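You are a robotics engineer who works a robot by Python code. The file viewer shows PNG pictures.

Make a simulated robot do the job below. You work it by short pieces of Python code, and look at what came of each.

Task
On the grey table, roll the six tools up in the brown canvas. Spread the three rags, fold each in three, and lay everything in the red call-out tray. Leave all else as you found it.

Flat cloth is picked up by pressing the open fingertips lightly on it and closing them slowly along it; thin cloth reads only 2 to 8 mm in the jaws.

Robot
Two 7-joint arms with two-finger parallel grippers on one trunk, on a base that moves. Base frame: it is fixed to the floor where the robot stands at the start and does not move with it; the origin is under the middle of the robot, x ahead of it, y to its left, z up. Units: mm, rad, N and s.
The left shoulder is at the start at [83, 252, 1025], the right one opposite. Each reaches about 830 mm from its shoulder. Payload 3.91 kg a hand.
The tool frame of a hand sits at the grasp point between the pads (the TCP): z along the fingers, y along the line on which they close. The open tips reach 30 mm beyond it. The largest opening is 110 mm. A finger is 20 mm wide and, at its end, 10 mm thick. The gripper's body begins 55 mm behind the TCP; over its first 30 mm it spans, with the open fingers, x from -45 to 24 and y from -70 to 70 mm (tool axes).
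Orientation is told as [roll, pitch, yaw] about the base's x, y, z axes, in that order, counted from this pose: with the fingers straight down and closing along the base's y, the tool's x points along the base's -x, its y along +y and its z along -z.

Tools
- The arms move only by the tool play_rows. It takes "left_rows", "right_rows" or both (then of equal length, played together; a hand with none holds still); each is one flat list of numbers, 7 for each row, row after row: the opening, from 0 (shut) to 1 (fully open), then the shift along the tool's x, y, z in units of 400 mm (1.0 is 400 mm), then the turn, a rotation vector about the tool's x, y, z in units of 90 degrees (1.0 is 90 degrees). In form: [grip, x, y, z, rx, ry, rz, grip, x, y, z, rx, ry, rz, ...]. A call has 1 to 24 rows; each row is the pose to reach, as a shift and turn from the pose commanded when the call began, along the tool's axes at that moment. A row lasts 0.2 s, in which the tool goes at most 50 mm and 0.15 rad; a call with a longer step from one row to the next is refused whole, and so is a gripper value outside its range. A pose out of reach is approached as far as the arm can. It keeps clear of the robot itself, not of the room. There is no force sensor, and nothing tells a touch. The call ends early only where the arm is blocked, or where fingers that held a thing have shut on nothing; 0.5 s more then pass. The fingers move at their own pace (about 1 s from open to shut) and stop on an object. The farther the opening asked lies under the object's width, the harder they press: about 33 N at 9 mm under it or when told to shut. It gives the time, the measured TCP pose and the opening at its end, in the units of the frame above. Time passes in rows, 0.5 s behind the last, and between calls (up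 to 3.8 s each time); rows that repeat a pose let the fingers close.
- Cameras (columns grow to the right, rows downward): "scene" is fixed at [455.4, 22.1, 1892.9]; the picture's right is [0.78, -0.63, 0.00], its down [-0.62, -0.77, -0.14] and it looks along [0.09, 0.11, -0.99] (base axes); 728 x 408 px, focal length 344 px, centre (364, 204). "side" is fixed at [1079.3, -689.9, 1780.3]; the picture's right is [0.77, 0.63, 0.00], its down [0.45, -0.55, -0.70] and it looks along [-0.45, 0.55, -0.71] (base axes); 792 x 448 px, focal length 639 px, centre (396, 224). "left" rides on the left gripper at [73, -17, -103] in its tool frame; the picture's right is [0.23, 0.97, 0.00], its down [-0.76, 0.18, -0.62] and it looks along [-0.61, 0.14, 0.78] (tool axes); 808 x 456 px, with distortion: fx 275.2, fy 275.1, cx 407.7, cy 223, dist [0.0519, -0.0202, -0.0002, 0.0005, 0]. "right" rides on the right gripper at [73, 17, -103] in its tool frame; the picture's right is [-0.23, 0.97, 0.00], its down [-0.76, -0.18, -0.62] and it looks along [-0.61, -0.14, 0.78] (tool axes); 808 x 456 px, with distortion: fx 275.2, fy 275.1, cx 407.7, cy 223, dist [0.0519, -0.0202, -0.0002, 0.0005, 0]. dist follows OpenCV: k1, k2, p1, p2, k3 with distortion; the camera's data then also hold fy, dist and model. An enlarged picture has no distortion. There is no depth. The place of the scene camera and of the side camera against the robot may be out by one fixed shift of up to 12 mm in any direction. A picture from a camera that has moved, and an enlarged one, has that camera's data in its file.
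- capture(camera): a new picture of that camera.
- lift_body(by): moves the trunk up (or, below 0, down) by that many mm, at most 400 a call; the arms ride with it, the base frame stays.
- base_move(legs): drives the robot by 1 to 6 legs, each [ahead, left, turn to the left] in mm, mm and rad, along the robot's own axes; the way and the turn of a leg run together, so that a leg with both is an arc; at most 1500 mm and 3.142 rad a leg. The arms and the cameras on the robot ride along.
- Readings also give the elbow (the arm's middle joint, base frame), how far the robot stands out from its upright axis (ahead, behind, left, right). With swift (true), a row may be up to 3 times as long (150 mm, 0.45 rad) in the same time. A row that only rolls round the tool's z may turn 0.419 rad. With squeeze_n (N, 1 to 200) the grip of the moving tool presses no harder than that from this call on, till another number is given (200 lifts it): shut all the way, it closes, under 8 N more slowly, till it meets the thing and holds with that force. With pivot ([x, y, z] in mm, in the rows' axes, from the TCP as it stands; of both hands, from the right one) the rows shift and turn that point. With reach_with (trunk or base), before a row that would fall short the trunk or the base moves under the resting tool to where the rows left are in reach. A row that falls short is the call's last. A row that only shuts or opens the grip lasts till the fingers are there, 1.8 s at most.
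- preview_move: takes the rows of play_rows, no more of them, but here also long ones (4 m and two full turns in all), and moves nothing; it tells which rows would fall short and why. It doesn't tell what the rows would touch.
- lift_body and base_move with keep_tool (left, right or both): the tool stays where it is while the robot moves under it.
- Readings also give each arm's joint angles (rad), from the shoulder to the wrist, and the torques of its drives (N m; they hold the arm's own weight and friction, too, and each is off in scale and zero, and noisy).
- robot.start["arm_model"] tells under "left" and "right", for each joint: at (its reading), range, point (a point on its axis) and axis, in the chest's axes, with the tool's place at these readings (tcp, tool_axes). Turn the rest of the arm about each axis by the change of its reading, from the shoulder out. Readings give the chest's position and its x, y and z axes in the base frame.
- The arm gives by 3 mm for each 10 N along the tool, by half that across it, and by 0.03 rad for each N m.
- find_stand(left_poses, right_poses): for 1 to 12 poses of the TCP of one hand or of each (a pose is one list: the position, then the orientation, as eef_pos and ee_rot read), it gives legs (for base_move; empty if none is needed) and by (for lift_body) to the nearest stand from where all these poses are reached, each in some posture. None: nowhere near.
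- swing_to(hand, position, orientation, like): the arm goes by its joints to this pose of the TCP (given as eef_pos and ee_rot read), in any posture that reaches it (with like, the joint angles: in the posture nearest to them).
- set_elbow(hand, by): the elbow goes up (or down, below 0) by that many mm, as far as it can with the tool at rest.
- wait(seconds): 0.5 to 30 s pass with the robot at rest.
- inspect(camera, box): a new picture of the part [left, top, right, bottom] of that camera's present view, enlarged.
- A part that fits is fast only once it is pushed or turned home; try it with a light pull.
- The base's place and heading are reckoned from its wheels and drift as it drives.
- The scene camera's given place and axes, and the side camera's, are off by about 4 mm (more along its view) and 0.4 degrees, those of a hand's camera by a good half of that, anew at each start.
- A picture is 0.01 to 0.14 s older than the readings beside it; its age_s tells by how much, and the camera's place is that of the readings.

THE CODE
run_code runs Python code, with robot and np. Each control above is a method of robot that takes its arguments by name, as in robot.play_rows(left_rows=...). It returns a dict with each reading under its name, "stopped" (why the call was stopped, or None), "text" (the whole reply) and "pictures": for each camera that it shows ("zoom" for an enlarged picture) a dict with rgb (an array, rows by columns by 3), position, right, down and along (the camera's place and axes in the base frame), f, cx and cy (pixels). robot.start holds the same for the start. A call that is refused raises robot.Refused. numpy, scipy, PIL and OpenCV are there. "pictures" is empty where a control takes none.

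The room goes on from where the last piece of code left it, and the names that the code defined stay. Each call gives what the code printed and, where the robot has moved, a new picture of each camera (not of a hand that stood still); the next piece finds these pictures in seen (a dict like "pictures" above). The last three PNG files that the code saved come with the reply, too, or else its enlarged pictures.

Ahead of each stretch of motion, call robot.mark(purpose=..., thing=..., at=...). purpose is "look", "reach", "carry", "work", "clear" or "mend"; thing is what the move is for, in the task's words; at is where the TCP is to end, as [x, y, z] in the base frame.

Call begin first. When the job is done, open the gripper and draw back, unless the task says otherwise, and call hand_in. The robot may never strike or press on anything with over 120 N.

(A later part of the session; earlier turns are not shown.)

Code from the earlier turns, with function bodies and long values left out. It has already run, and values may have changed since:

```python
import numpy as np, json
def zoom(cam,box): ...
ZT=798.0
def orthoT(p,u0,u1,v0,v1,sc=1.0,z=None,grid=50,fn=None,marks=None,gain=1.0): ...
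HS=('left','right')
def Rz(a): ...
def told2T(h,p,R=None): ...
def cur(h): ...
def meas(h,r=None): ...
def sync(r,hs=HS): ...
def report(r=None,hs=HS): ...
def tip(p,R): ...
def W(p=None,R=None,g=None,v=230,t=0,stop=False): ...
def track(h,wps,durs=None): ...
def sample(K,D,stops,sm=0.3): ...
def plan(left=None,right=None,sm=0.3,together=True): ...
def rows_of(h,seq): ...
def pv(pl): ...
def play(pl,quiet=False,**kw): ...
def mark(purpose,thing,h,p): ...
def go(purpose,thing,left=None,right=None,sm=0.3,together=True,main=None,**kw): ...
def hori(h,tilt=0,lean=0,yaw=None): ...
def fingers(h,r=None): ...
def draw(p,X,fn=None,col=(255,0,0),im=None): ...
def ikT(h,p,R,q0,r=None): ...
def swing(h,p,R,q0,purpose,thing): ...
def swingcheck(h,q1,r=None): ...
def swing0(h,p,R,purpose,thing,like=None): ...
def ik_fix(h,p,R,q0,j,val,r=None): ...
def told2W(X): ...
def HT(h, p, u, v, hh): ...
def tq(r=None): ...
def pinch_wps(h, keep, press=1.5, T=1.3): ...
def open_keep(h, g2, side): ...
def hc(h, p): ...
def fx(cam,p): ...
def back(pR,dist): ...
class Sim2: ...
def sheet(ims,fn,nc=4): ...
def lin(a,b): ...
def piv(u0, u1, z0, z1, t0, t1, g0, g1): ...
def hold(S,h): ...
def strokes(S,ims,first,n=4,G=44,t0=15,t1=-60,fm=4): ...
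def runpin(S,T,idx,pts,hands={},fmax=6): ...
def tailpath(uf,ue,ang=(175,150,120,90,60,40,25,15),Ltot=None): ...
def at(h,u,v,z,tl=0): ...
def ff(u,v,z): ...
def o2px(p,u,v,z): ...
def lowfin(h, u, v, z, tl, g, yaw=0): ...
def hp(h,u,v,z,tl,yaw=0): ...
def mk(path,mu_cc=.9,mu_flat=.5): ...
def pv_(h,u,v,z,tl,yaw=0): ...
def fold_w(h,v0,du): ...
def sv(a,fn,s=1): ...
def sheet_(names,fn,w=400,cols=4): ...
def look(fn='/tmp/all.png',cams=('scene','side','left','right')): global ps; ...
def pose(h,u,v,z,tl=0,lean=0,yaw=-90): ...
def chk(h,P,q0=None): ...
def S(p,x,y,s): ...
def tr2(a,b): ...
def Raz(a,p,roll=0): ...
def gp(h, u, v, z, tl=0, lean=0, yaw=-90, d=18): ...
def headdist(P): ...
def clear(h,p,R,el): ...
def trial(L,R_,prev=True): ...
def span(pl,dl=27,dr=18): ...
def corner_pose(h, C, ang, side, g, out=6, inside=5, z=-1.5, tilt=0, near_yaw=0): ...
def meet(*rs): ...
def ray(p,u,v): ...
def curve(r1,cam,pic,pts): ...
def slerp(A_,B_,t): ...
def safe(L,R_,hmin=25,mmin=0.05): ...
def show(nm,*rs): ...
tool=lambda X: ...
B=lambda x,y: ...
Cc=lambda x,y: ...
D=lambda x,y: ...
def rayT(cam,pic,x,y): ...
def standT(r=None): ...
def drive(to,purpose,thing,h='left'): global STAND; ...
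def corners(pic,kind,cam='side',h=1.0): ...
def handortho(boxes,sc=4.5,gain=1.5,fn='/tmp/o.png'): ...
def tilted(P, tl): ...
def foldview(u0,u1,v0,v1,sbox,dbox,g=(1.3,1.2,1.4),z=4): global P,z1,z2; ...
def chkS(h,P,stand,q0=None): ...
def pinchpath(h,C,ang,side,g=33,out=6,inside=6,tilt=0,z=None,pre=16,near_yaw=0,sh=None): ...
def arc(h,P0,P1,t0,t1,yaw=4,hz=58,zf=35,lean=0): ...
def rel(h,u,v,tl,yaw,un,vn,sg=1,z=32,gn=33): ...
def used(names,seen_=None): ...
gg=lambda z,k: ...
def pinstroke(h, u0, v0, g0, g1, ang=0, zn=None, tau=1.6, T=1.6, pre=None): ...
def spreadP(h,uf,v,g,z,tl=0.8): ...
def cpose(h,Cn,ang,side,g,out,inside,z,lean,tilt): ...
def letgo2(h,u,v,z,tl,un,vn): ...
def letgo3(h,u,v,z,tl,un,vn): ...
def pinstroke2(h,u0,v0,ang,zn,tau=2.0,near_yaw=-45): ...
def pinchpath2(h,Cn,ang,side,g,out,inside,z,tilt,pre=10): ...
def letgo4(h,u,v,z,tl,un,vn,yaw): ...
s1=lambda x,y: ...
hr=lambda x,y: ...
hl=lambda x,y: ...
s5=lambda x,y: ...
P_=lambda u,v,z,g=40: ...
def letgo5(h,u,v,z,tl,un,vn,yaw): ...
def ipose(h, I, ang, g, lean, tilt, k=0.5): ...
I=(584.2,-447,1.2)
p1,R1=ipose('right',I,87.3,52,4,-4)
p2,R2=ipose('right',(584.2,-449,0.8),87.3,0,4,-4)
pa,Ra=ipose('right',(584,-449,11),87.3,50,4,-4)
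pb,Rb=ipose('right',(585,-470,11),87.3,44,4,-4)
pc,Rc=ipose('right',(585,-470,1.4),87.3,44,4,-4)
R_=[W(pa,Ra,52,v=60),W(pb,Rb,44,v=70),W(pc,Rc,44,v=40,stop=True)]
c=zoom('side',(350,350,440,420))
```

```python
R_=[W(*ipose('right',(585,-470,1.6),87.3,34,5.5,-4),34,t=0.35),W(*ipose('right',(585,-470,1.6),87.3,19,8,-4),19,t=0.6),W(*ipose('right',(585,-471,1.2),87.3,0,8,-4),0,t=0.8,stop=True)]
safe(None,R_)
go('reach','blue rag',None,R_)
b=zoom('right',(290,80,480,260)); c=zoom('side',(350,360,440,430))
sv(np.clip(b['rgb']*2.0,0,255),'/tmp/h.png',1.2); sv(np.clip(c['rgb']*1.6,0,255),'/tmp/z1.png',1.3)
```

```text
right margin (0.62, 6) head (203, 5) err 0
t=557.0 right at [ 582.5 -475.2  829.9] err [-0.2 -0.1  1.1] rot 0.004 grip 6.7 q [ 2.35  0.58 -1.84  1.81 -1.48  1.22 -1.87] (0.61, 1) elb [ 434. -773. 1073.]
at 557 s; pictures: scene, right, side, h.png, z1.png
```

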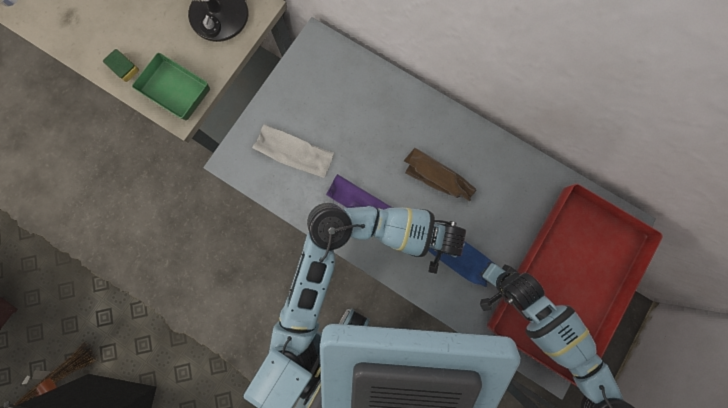

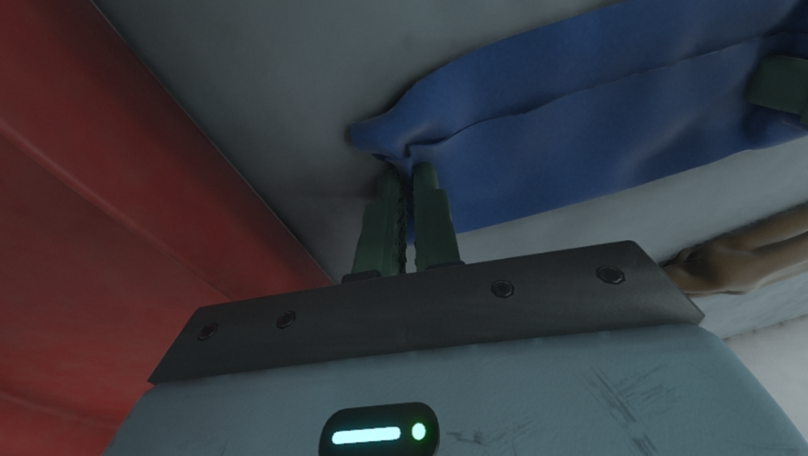

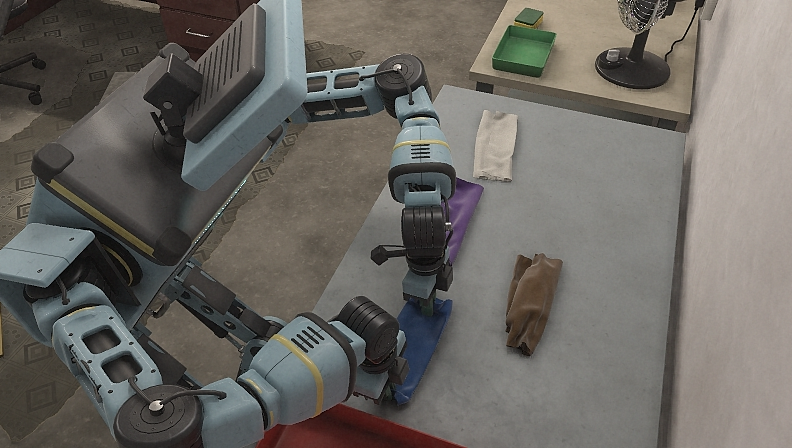

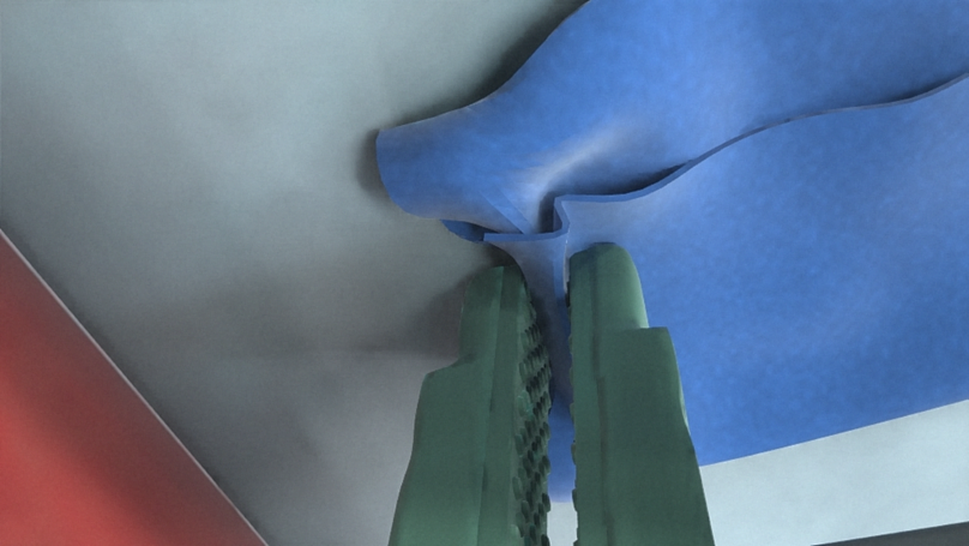

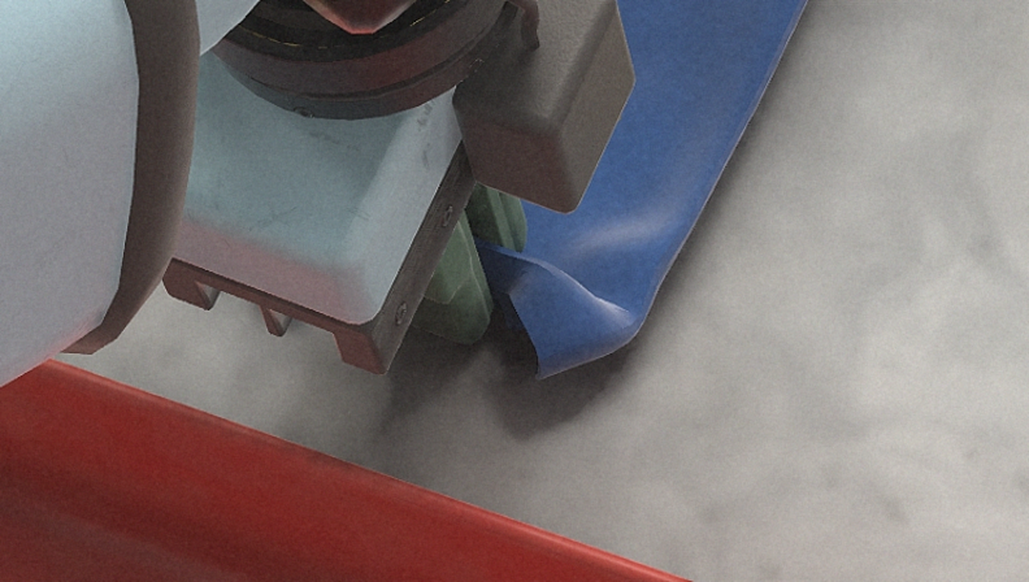

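```python
L=[W(*pose('left',592,-284,12,-4,0,-2),v=50),W(*pose('left',592,-284,50,-4,0,-1),v=90,stop=True)]
R_=[W(*pose('right',586,-471,12,-4,-0,-2),v=50),W(*pose('right',590,-471,50,-4,0,-1),v=90,stop=True)]
# keep part of the right hand's lean at first
R_[0]=W(*ipose('right',(586,-471,12),88,0,6,-4),v=50)
pl=safe(L,R_); print(span(pl,27,27))
go('carry','blue rag',L,R_)
z1=zoom('side',(300,260,520,440)); sv(np.clip(z1['rgb']*1.35,0,255),'/tmp/z1.png',1.3)
P={h:robot.capture(camera=h)['pictures'][h] for h in HS}
sv(np.vstack([np.clip(P[h]['rgb']*1.6,0,255) for h in HS]),'/tmp/h.png',1.2)
```

```text
left margin (0.5, 6) head (209, 5) err 0
right margin (0.5, 6) head (172, 5) err 0
[188. 187. 187. 187. 187.]
t=558.5 left at [ 589.8 -284.6  878.2] err [-0.1 -0.6  0.3] rot 0.002 grip 3.0 q [ 2.49  0.36 -1.88  1.64  1.8  -1.34  1.18] (0.48, 1) elb [ 437.  -14. 1121.]
t=558.5 right at [ 587.6 -471.   878.9] err [-0.3 -0.   1. ] rot 0.003 grip 6.5 q [ 2.47  0.49 -1.83  1.74 -1.39  1.39 -1.9 ] (0.49, 1) elb [ 439. -745. 1109.]
at 558 s; pictures: scene, right, left, side, z1.png, h.png
```

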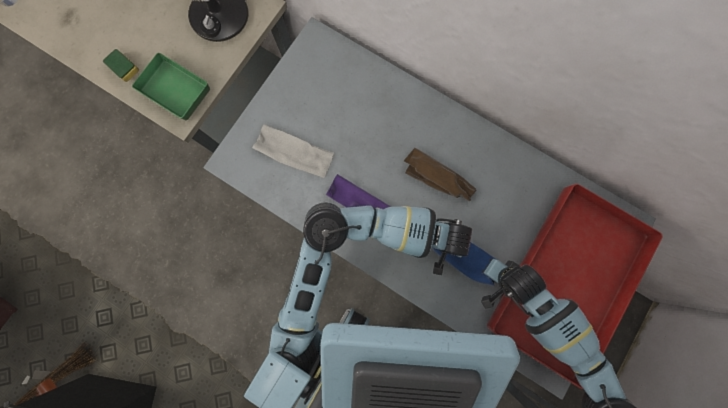

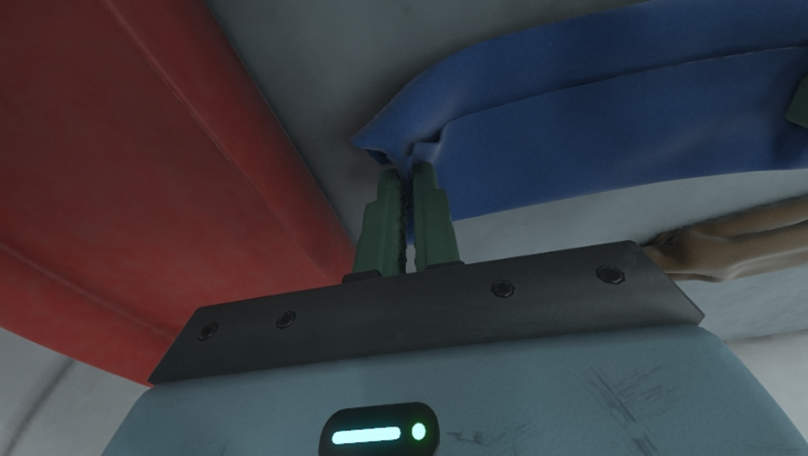

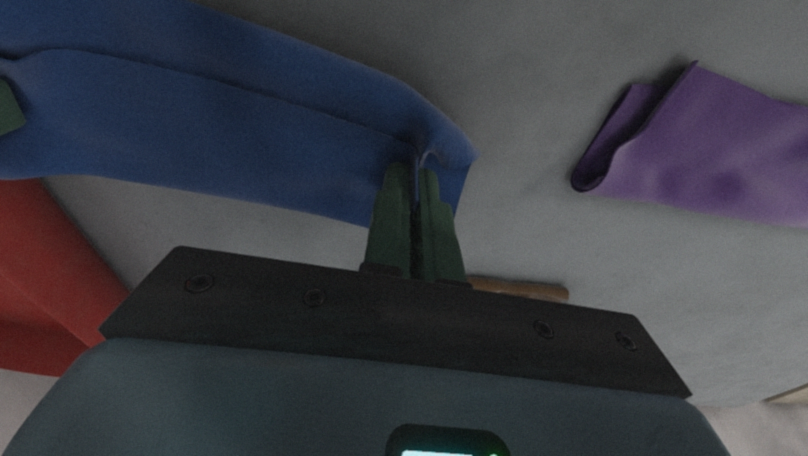

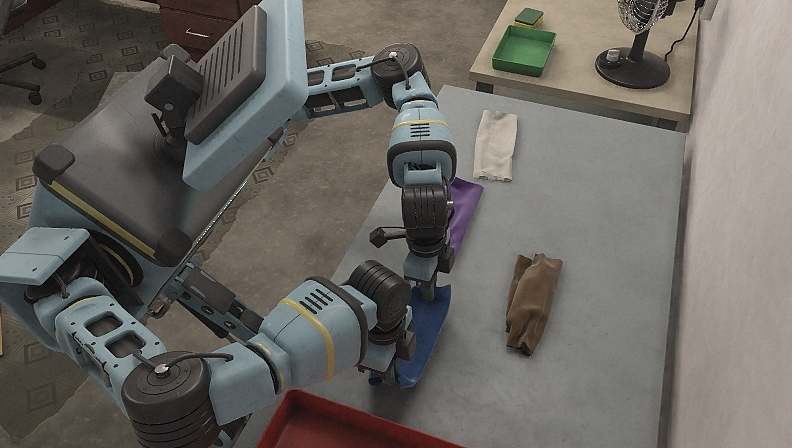

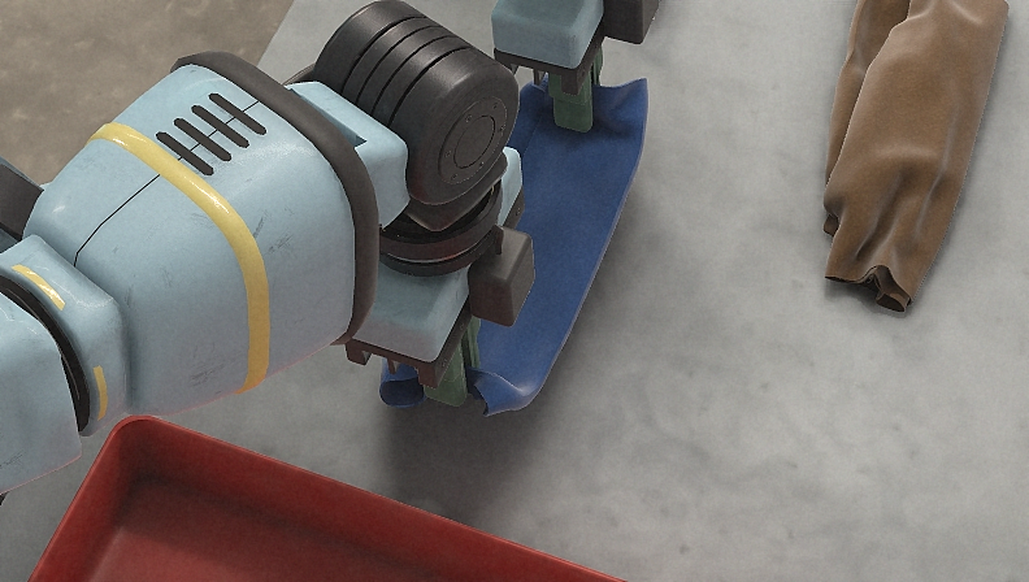

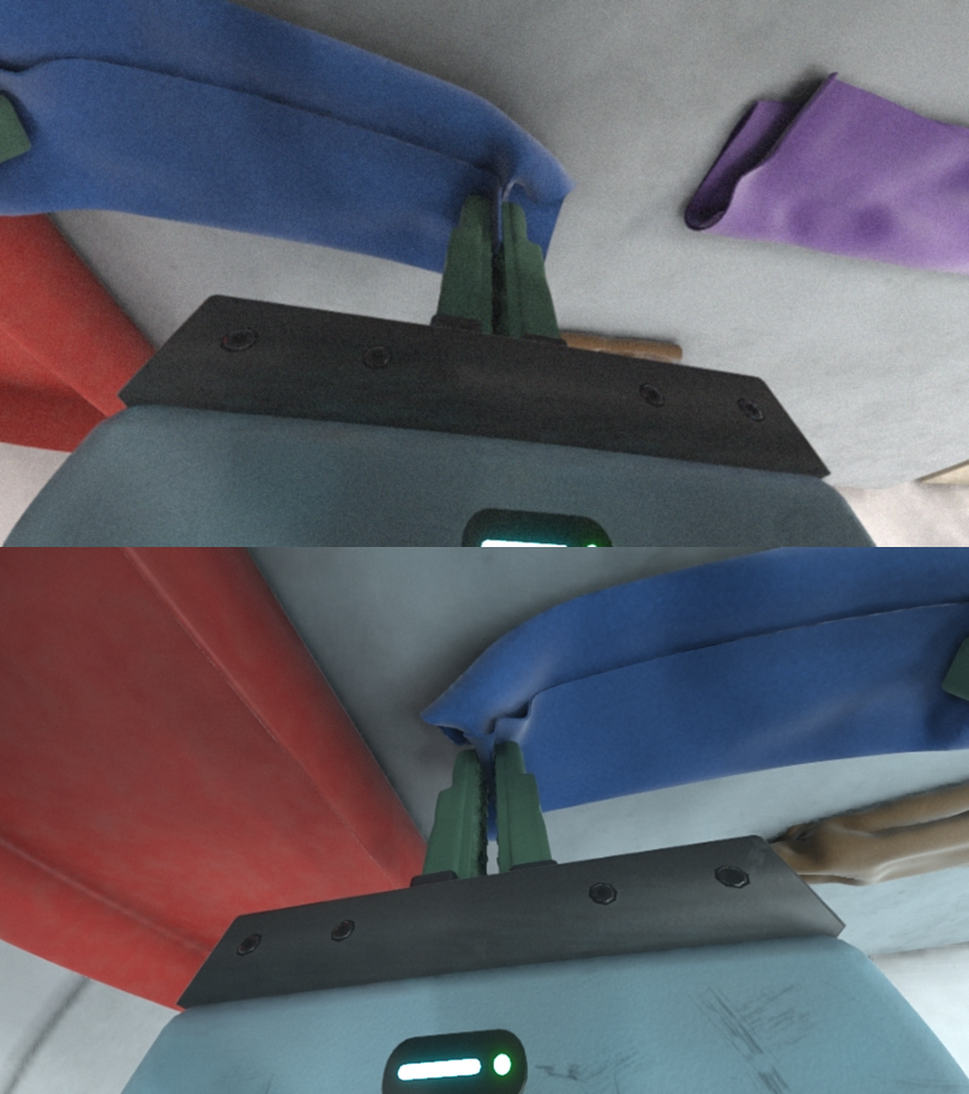

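```python
L=[W(*pose('left',604,-284,112,-4,0,0),v=130,stop=True)]
R_=[W(*pose('right',604,-472,112,-4,0,0),v=130,stop=True)]
pl=safe(L,R_); print(span(pl,27,27))
go('carry','blue rag',L,R_)
drive((150,-684),'carry','blue rag')
P={h:robot.capture(camera=h)['pictures'][h] for h in HS}
sv(np.vstack([np.clip(P[h]['rgb']*1.6,0,255) for h in HS]),'/tmp/h.png',1.2)
z2=zoom('scene',(470,170,690,400)); sv(np.clip(z2['rgb']*1.4,0,255),'/tmp/z2.png',1.6)
```

```text
left margin (0.43, 6) head (171, 5) err 0
right margin (0.42, 6) head (148, 5) err 0
[187. 188. 188. 188.]
t=559.7 left at [ 601.6 -284.3  940.8] err [-0.3 -0.3  0.9] rot 0.005 grip 3.0 q [ 2.57  0.34 -1.83  1.54  1.89 -1.44  1.12] (0.4, 1) elb [ 429.  -20. 1148.]
t=559.7 right at [ 601.7 -471.6  940.4] err [-0.2  0.4  0.5] rot 0.005 grip 6.5 q [ 2.55  0.46 -1.78  1.63 -1.29  1.5  -2.  ] (0.42, 1) elb [ 433. -737. 1135.]
stand [ 137.  -634.2] heading 0.010 stopped in leg 1: the robot was blocked (the scanner: something stands in the base's way); the commanded pose is now the measured one
STOPPED stopped in leg 1: the robot was blocked (the scanner: something stands in the base's way); the commanded pose is now the measured one
t=567.0 left at [ 688.8 -557.6  940. ] err [0. 0. 0.] rot 0.000 grip 3.0 q [ 2.57  0.34 -1.83  1.54  1.89 -1.44  1.12] (0.4, 1) elb [ 517. -294. 1148.]
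t=567.0 right at [ 689.1 -744.7  940.1] err [0. 0. 0.] rot 0.000 grip 6.5 q [ 2.55  0.46 -1.78  1.63 -1.3   1.5  -2.  ] (0.42, 1) elb [  521. -1011.  1135.]
at 567 s; pictures: scene, right, left, side, h.png, z2.png
```

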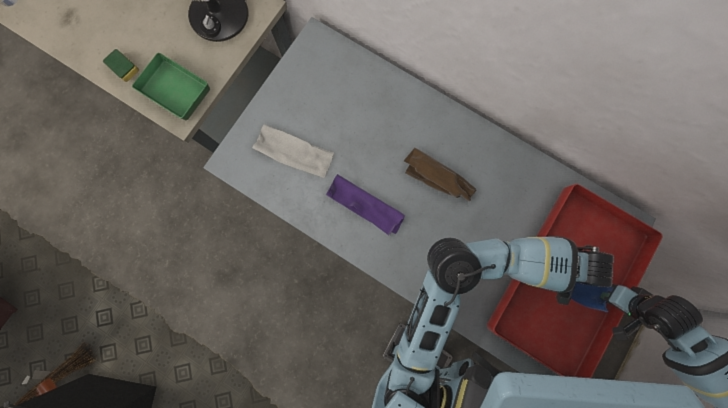

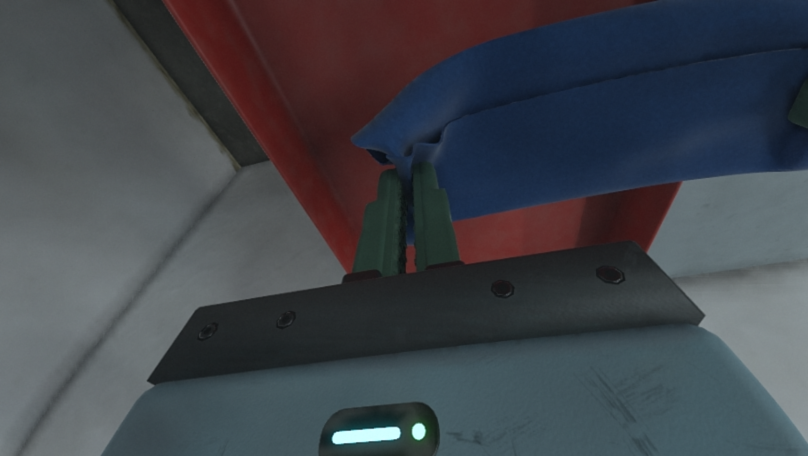

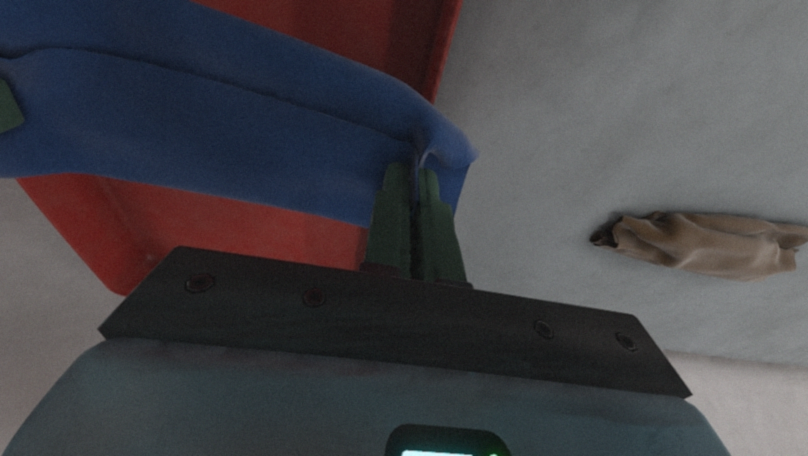

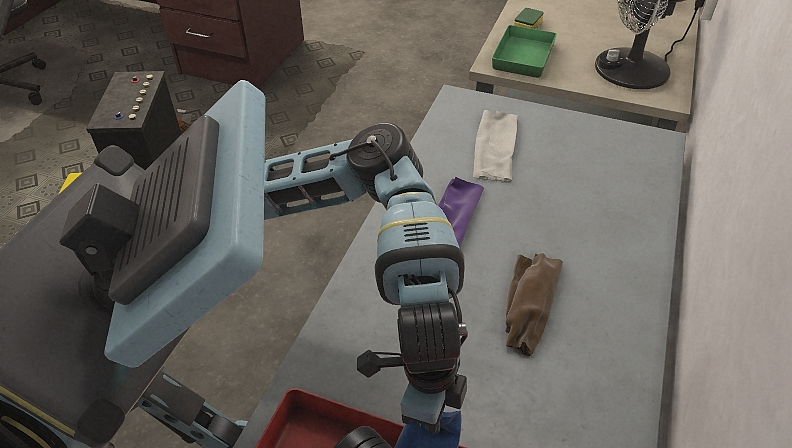

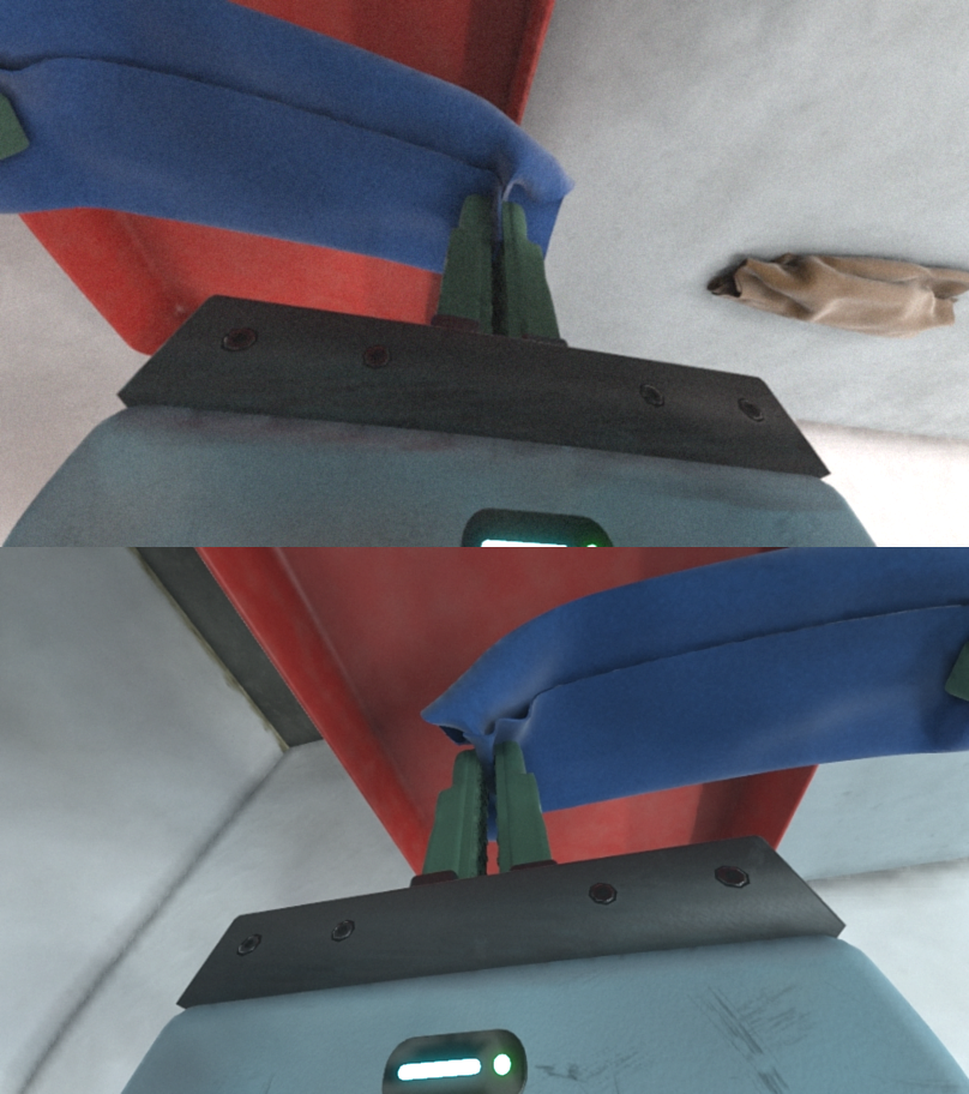

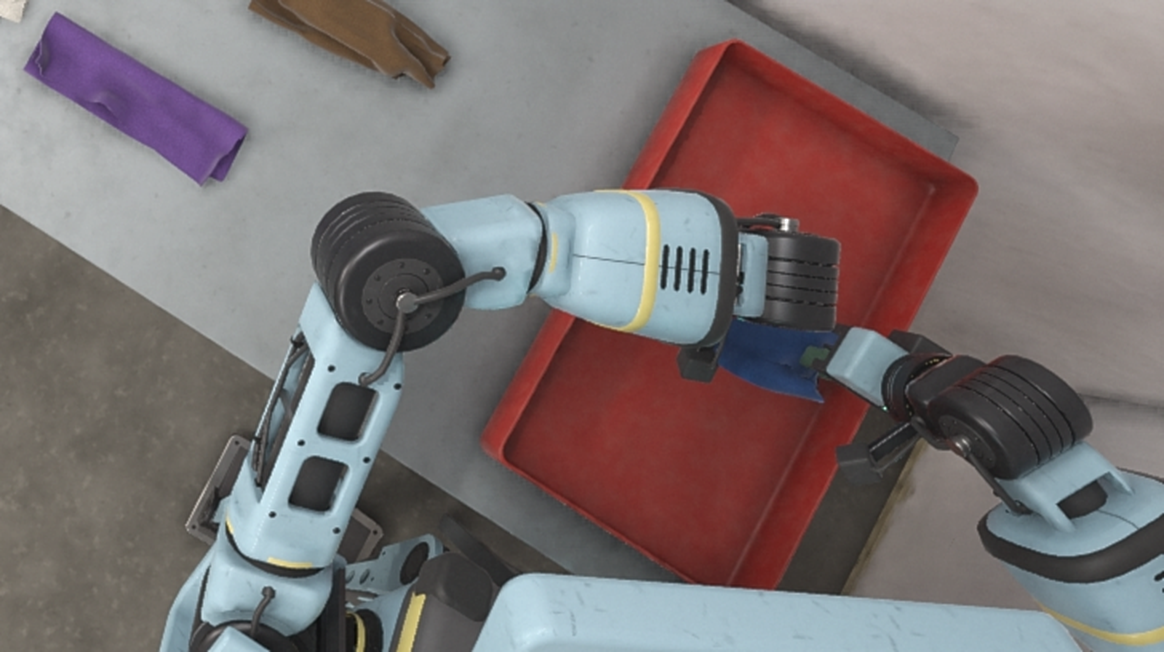

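```python
P={h:robot.capture(camera=h)['pictures'][h] for h in HS}
ims=[orthoT(fx(h,P[h]),480,980,-900,-500,1.9,z=ZT+60,grid=20,gain=1.7) for h in HS]
sv(np.hstack(ims),'/tmp/o.png')
ims=[orthoT(fx(h,P[h]),480,980,-900,-500,1.9,z=ZT+3,grid=20,gain=1.9) for h in HS]
sv(np.hstack(ims),'/tmp/o2.png')
for h,v in (('left',-607),('right',-795)):
    for tl in (-4,-8):
        print(h,tl,chk(h,pose(h,720,v,5,tl,0,0))[1])
print(cur('left')[0]+30*cur('left')[1][:,2],cur('right')[0]+30*cur('right')[1][:,2])
```

```text
left -4 q [ 2.29  0.18 -1.77  1.35  1.67 -1.39  1.14] m (0.59, 2) err 0 0.00 elb [ 548. -344. 1063.] wr [ 705. -607. 1022.]
left -8 q [ 2.3   0.21 -1.78  1.43  1.59 -1.36  1.21] m (0.61, 2) err 0 0.00 elb [ 546. -337. 1066.] wr [ 689. -607. 1021.]
right -4 q [ 2.3   0.57 -1.77  1.62 -1.52  1.41 -2.09] m (0.6, 6) err 0 0.00 elb [  525. -1043.  1058.] wr [ 705. -795. 1022.]
right -8 q [ 2.3   0.6  -1.77  1.69 -1.6   1.37 -2.04] m (0.63, 6) err 0 0.00 elb [  521. -1051.  1058.] wr [ 689. -795. 1021.]
[ 690.85 -557.65  910.07] [ 691.08 -744.75  910.17]
at 567 s; pictures: o.png, o2.png
```

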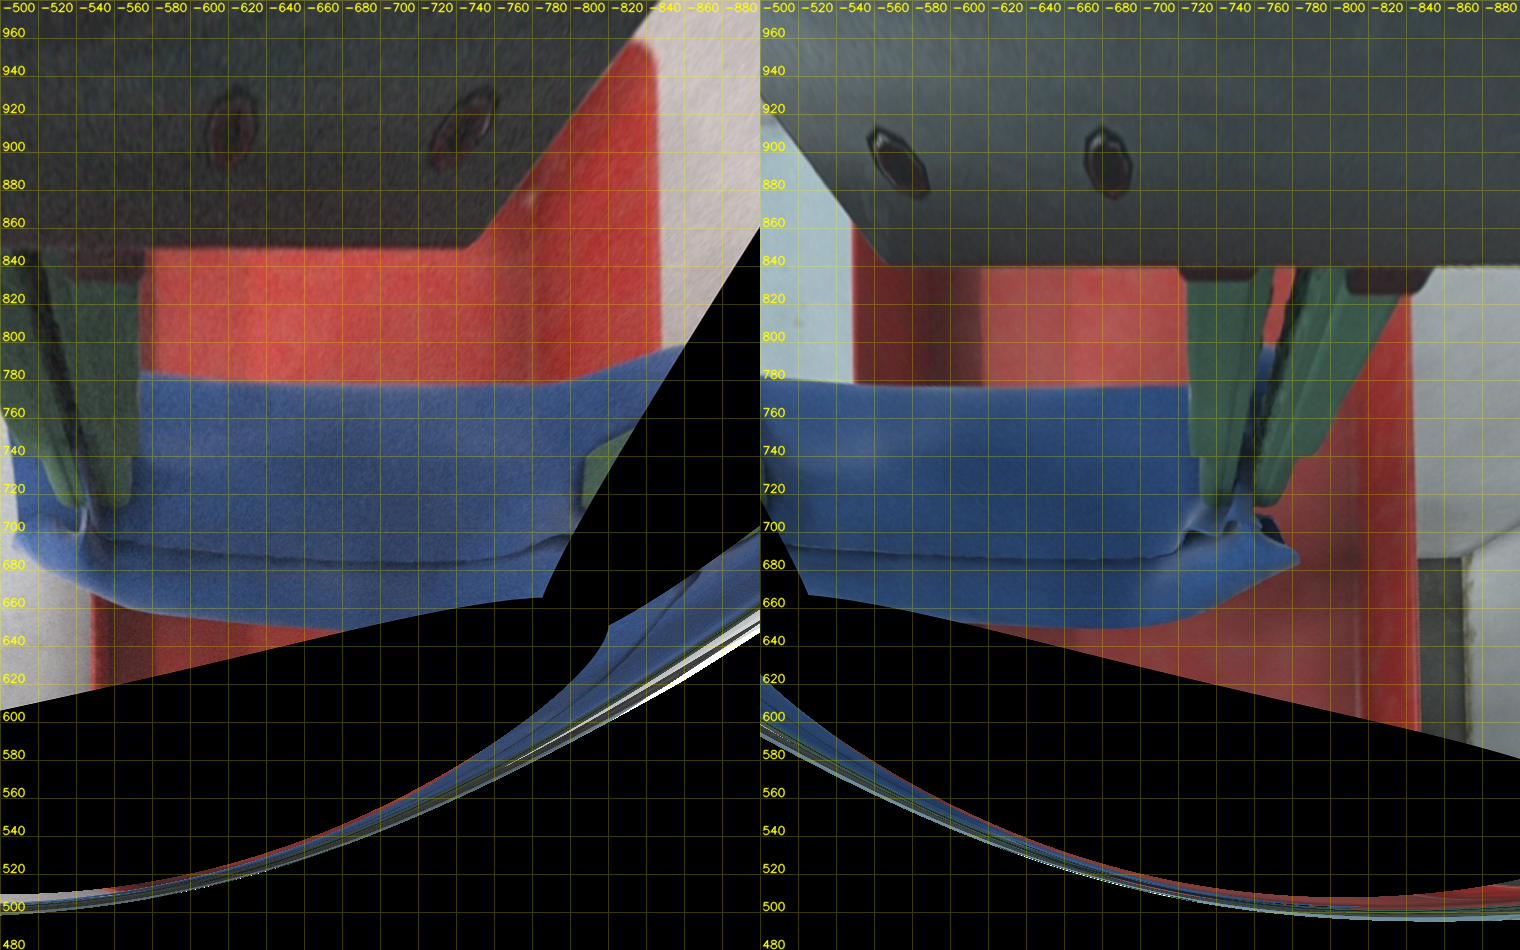

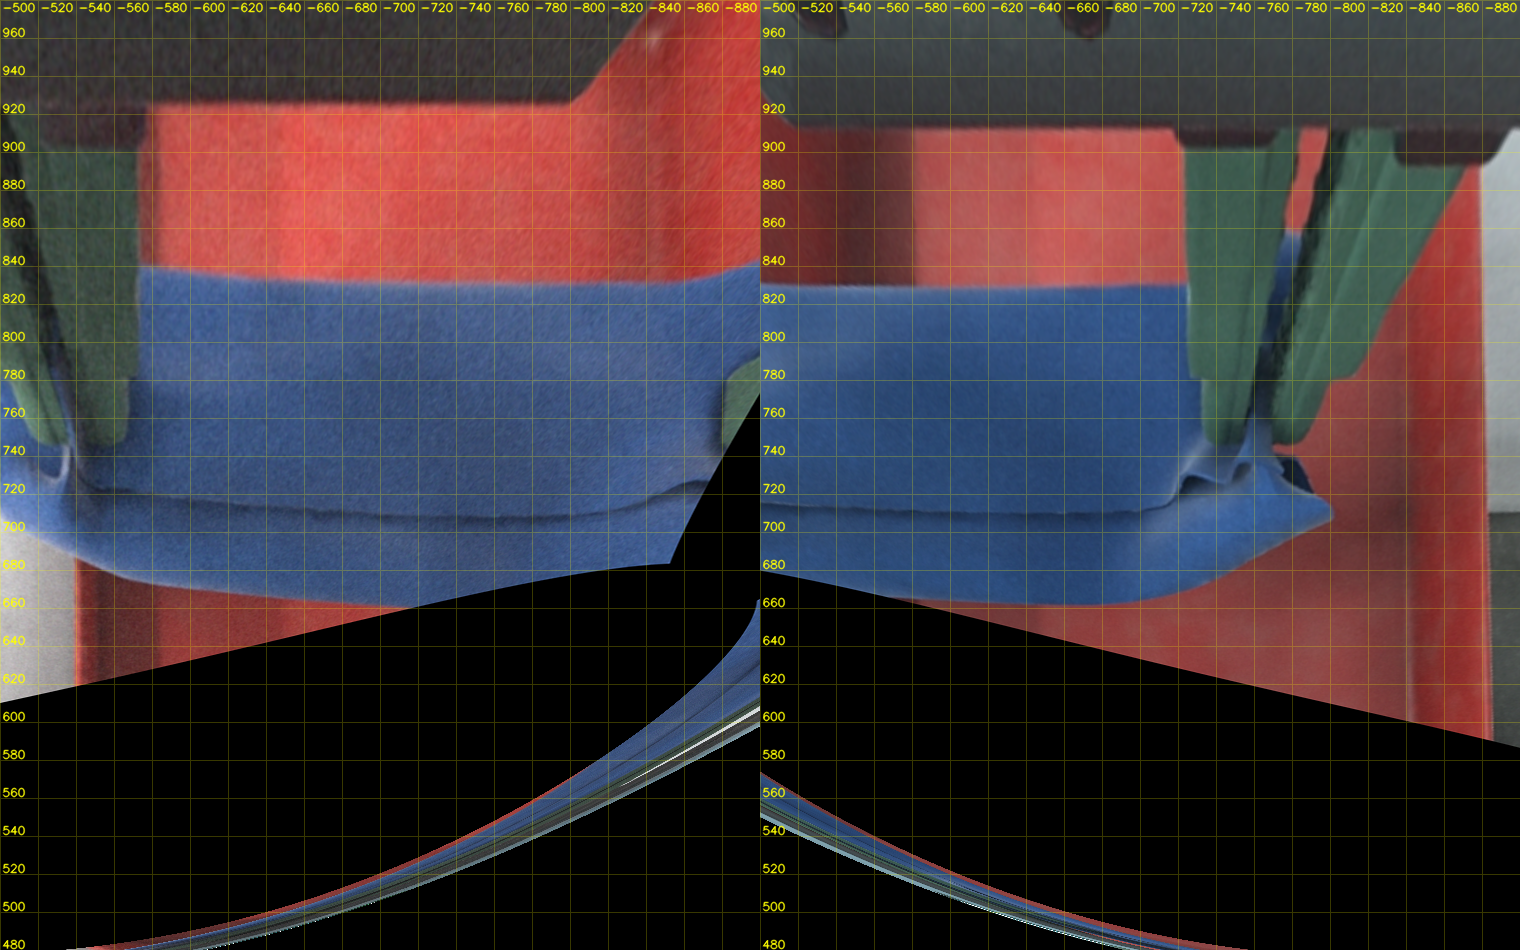

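```python
L=[W(*pose('left',712,-604,88,-4,0,0),v=130),W(*pose('left',720,-606,30,-4,0,0),v=110),W(*pose('left',720,-606,6.3,-4,0,0),v=45,stop=True)]
R_=[W(*pose('right',712,-791.5,88,-4,0,0),v=130),W(*pose('right',720,-793.5,30,-4,0,0),v=110),W(*pose('right',720,-793.5,5.5,-4,0,0),v=45,stop=True)]
pl=safe(L,R_); print(span(pl,27,27))
go('carry','blue rag',L,R_)
handortho({'left':(720,-605),'right':(720,-795)},gain=1.8)
z2=zoom('scene',(540,230,690,360)); sv(np.clip(z2['rgb']*1.4,0,255),'/tmp/z2.png',1.6)
```

```text
left margin (0.45, 6) head (168, 5) err 0
right margin (0.44, 6) head (150, 5) err 0
[187. 187. 187. 188. 188. 188. 188. 188. 188. 188.]
t=569.3 left at [ 718.1 -606.5  834.4] err [ 0.2 -0.5  0.2] rot 0.005 grip 3.0 q [ 2.37  0.16 -1.9   1.35  1.77 -1.3   1.12] (0.57, 2) elb [ 544. -350. 1088.]
t=569.3 right at [ 718.2 -793.8  834.6] err [ 0.3 -0.3  1.2] rot 0.004 grip 6.5 q [ 2.37  0.55 -1.87  1.61 -1.46  1.34 -2.1 ] (0.59, 1) elb [  524. -1037.  1079.]
at 569 s; pictures: scene, right, left, side, o.png, z2.png
```

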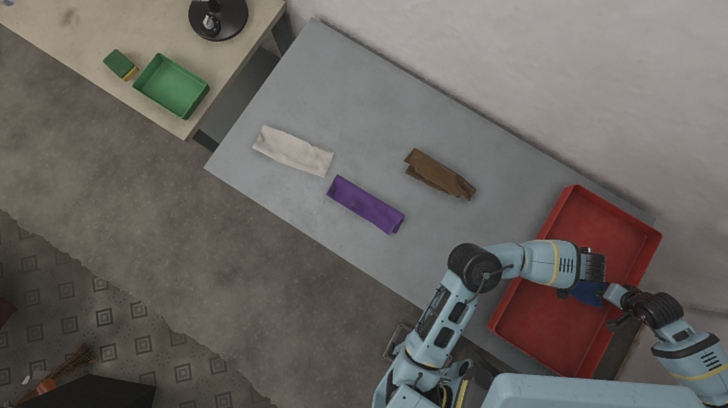

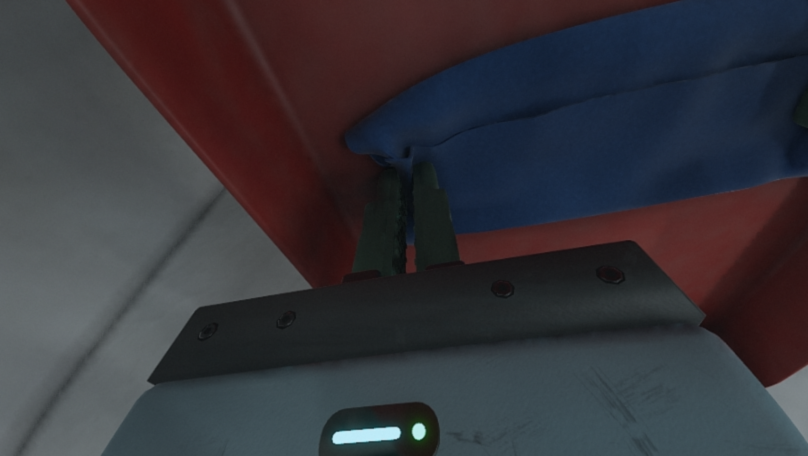

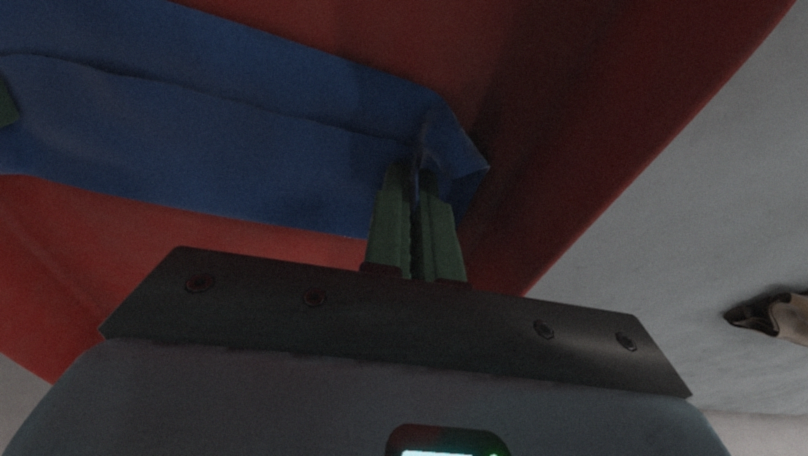

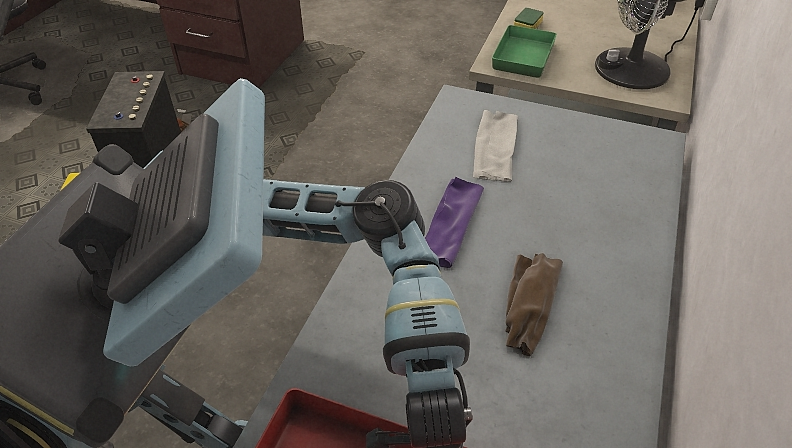

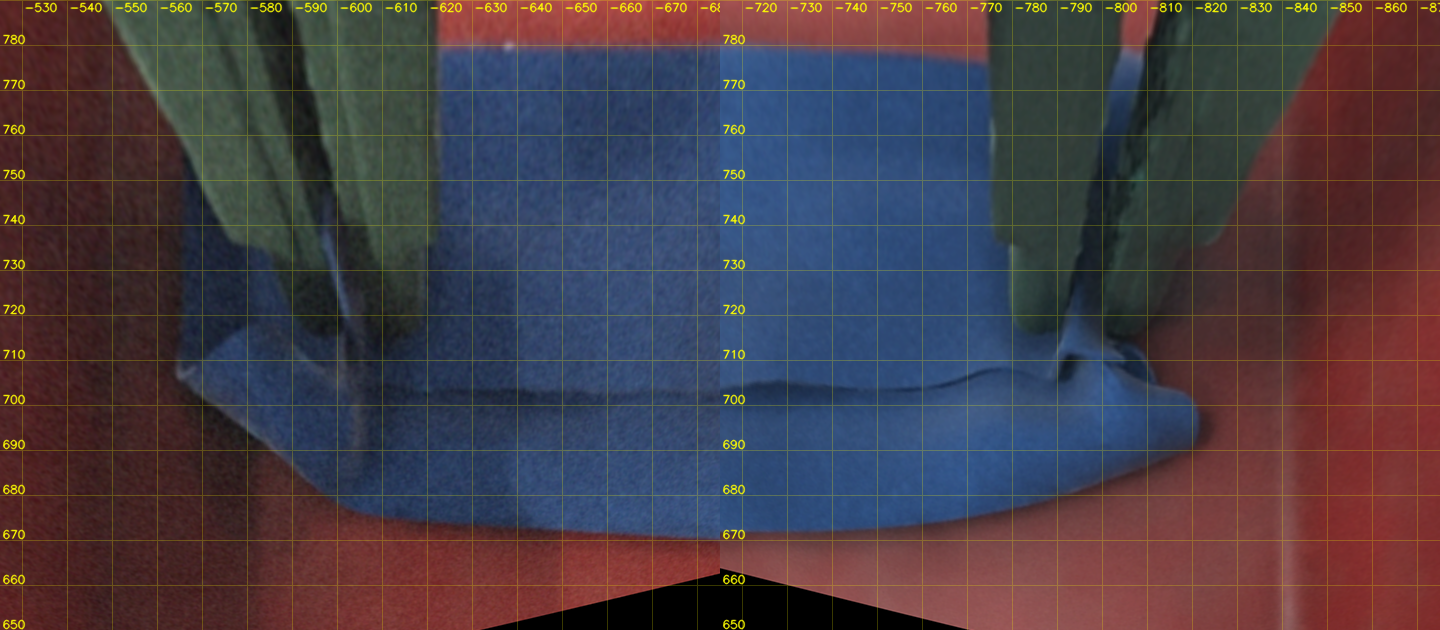

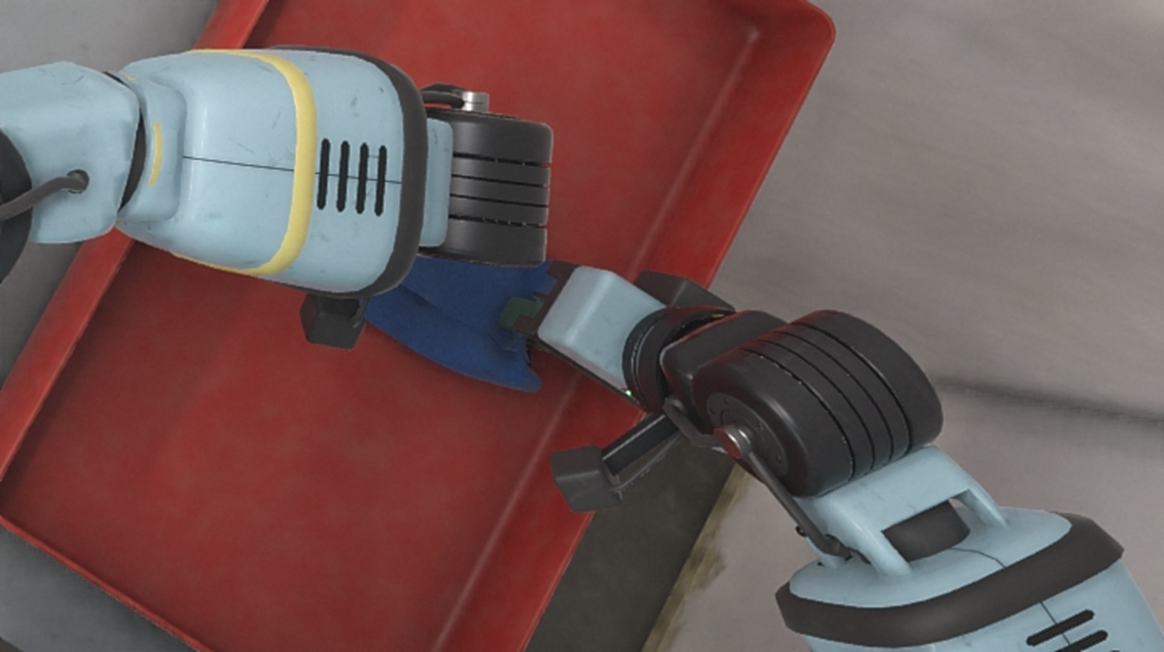

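```python
L=[W(*ipose('left',(720,-607.5,5.4),-90,26,-2,-4),26,t=0.8,stop=True)]
R_=[W(*ipose('right',(720,-790.5,5.2),90,26,-2,-4),26,t=0.8,stop=True)]
pl=safe(L,R_)
go('clear','blue rag',L,R_)
handortho({'left':(720,-605),'right':(720,-795)},gain=2.0)
a=zoom('left',(330,70,560,250)); b=zoom('right',(260,80,490,260))
sv(np.hstack([np.clip(a['rgb']*2.6,0,255),np.clip(b['rgb']*2.2,0,255)]),'/tmp/h.png',1.0)
```

```text
left margin (0.53, 6) head (218, 7) err 0
right margin (0.53, 6) head (223, 6) err 0
t=570.8 left at [ 717.8 -595.7  834.7] err [-0.1 -0.2  0.9] rot 0.008 grip 26.2 q [ 2.38  0.18 -1.91  1.36  1.76 -1.32  1.12] (0.58, 2) elb [ 543. -346. 1090.]
t=570.8 right at [ 717.8 -802.3  834.7] err [-0.1  0.2  1.1] rot 0.006 grip 25.6 q [ 2.38  0.55 -1.88  1.61 -1.47  1.36 -2.1 ] (0.59, 1) elb [  523. -1039.  1081.]
at 571 s; pictures: scene, right, left, side, o.png, h.png
```

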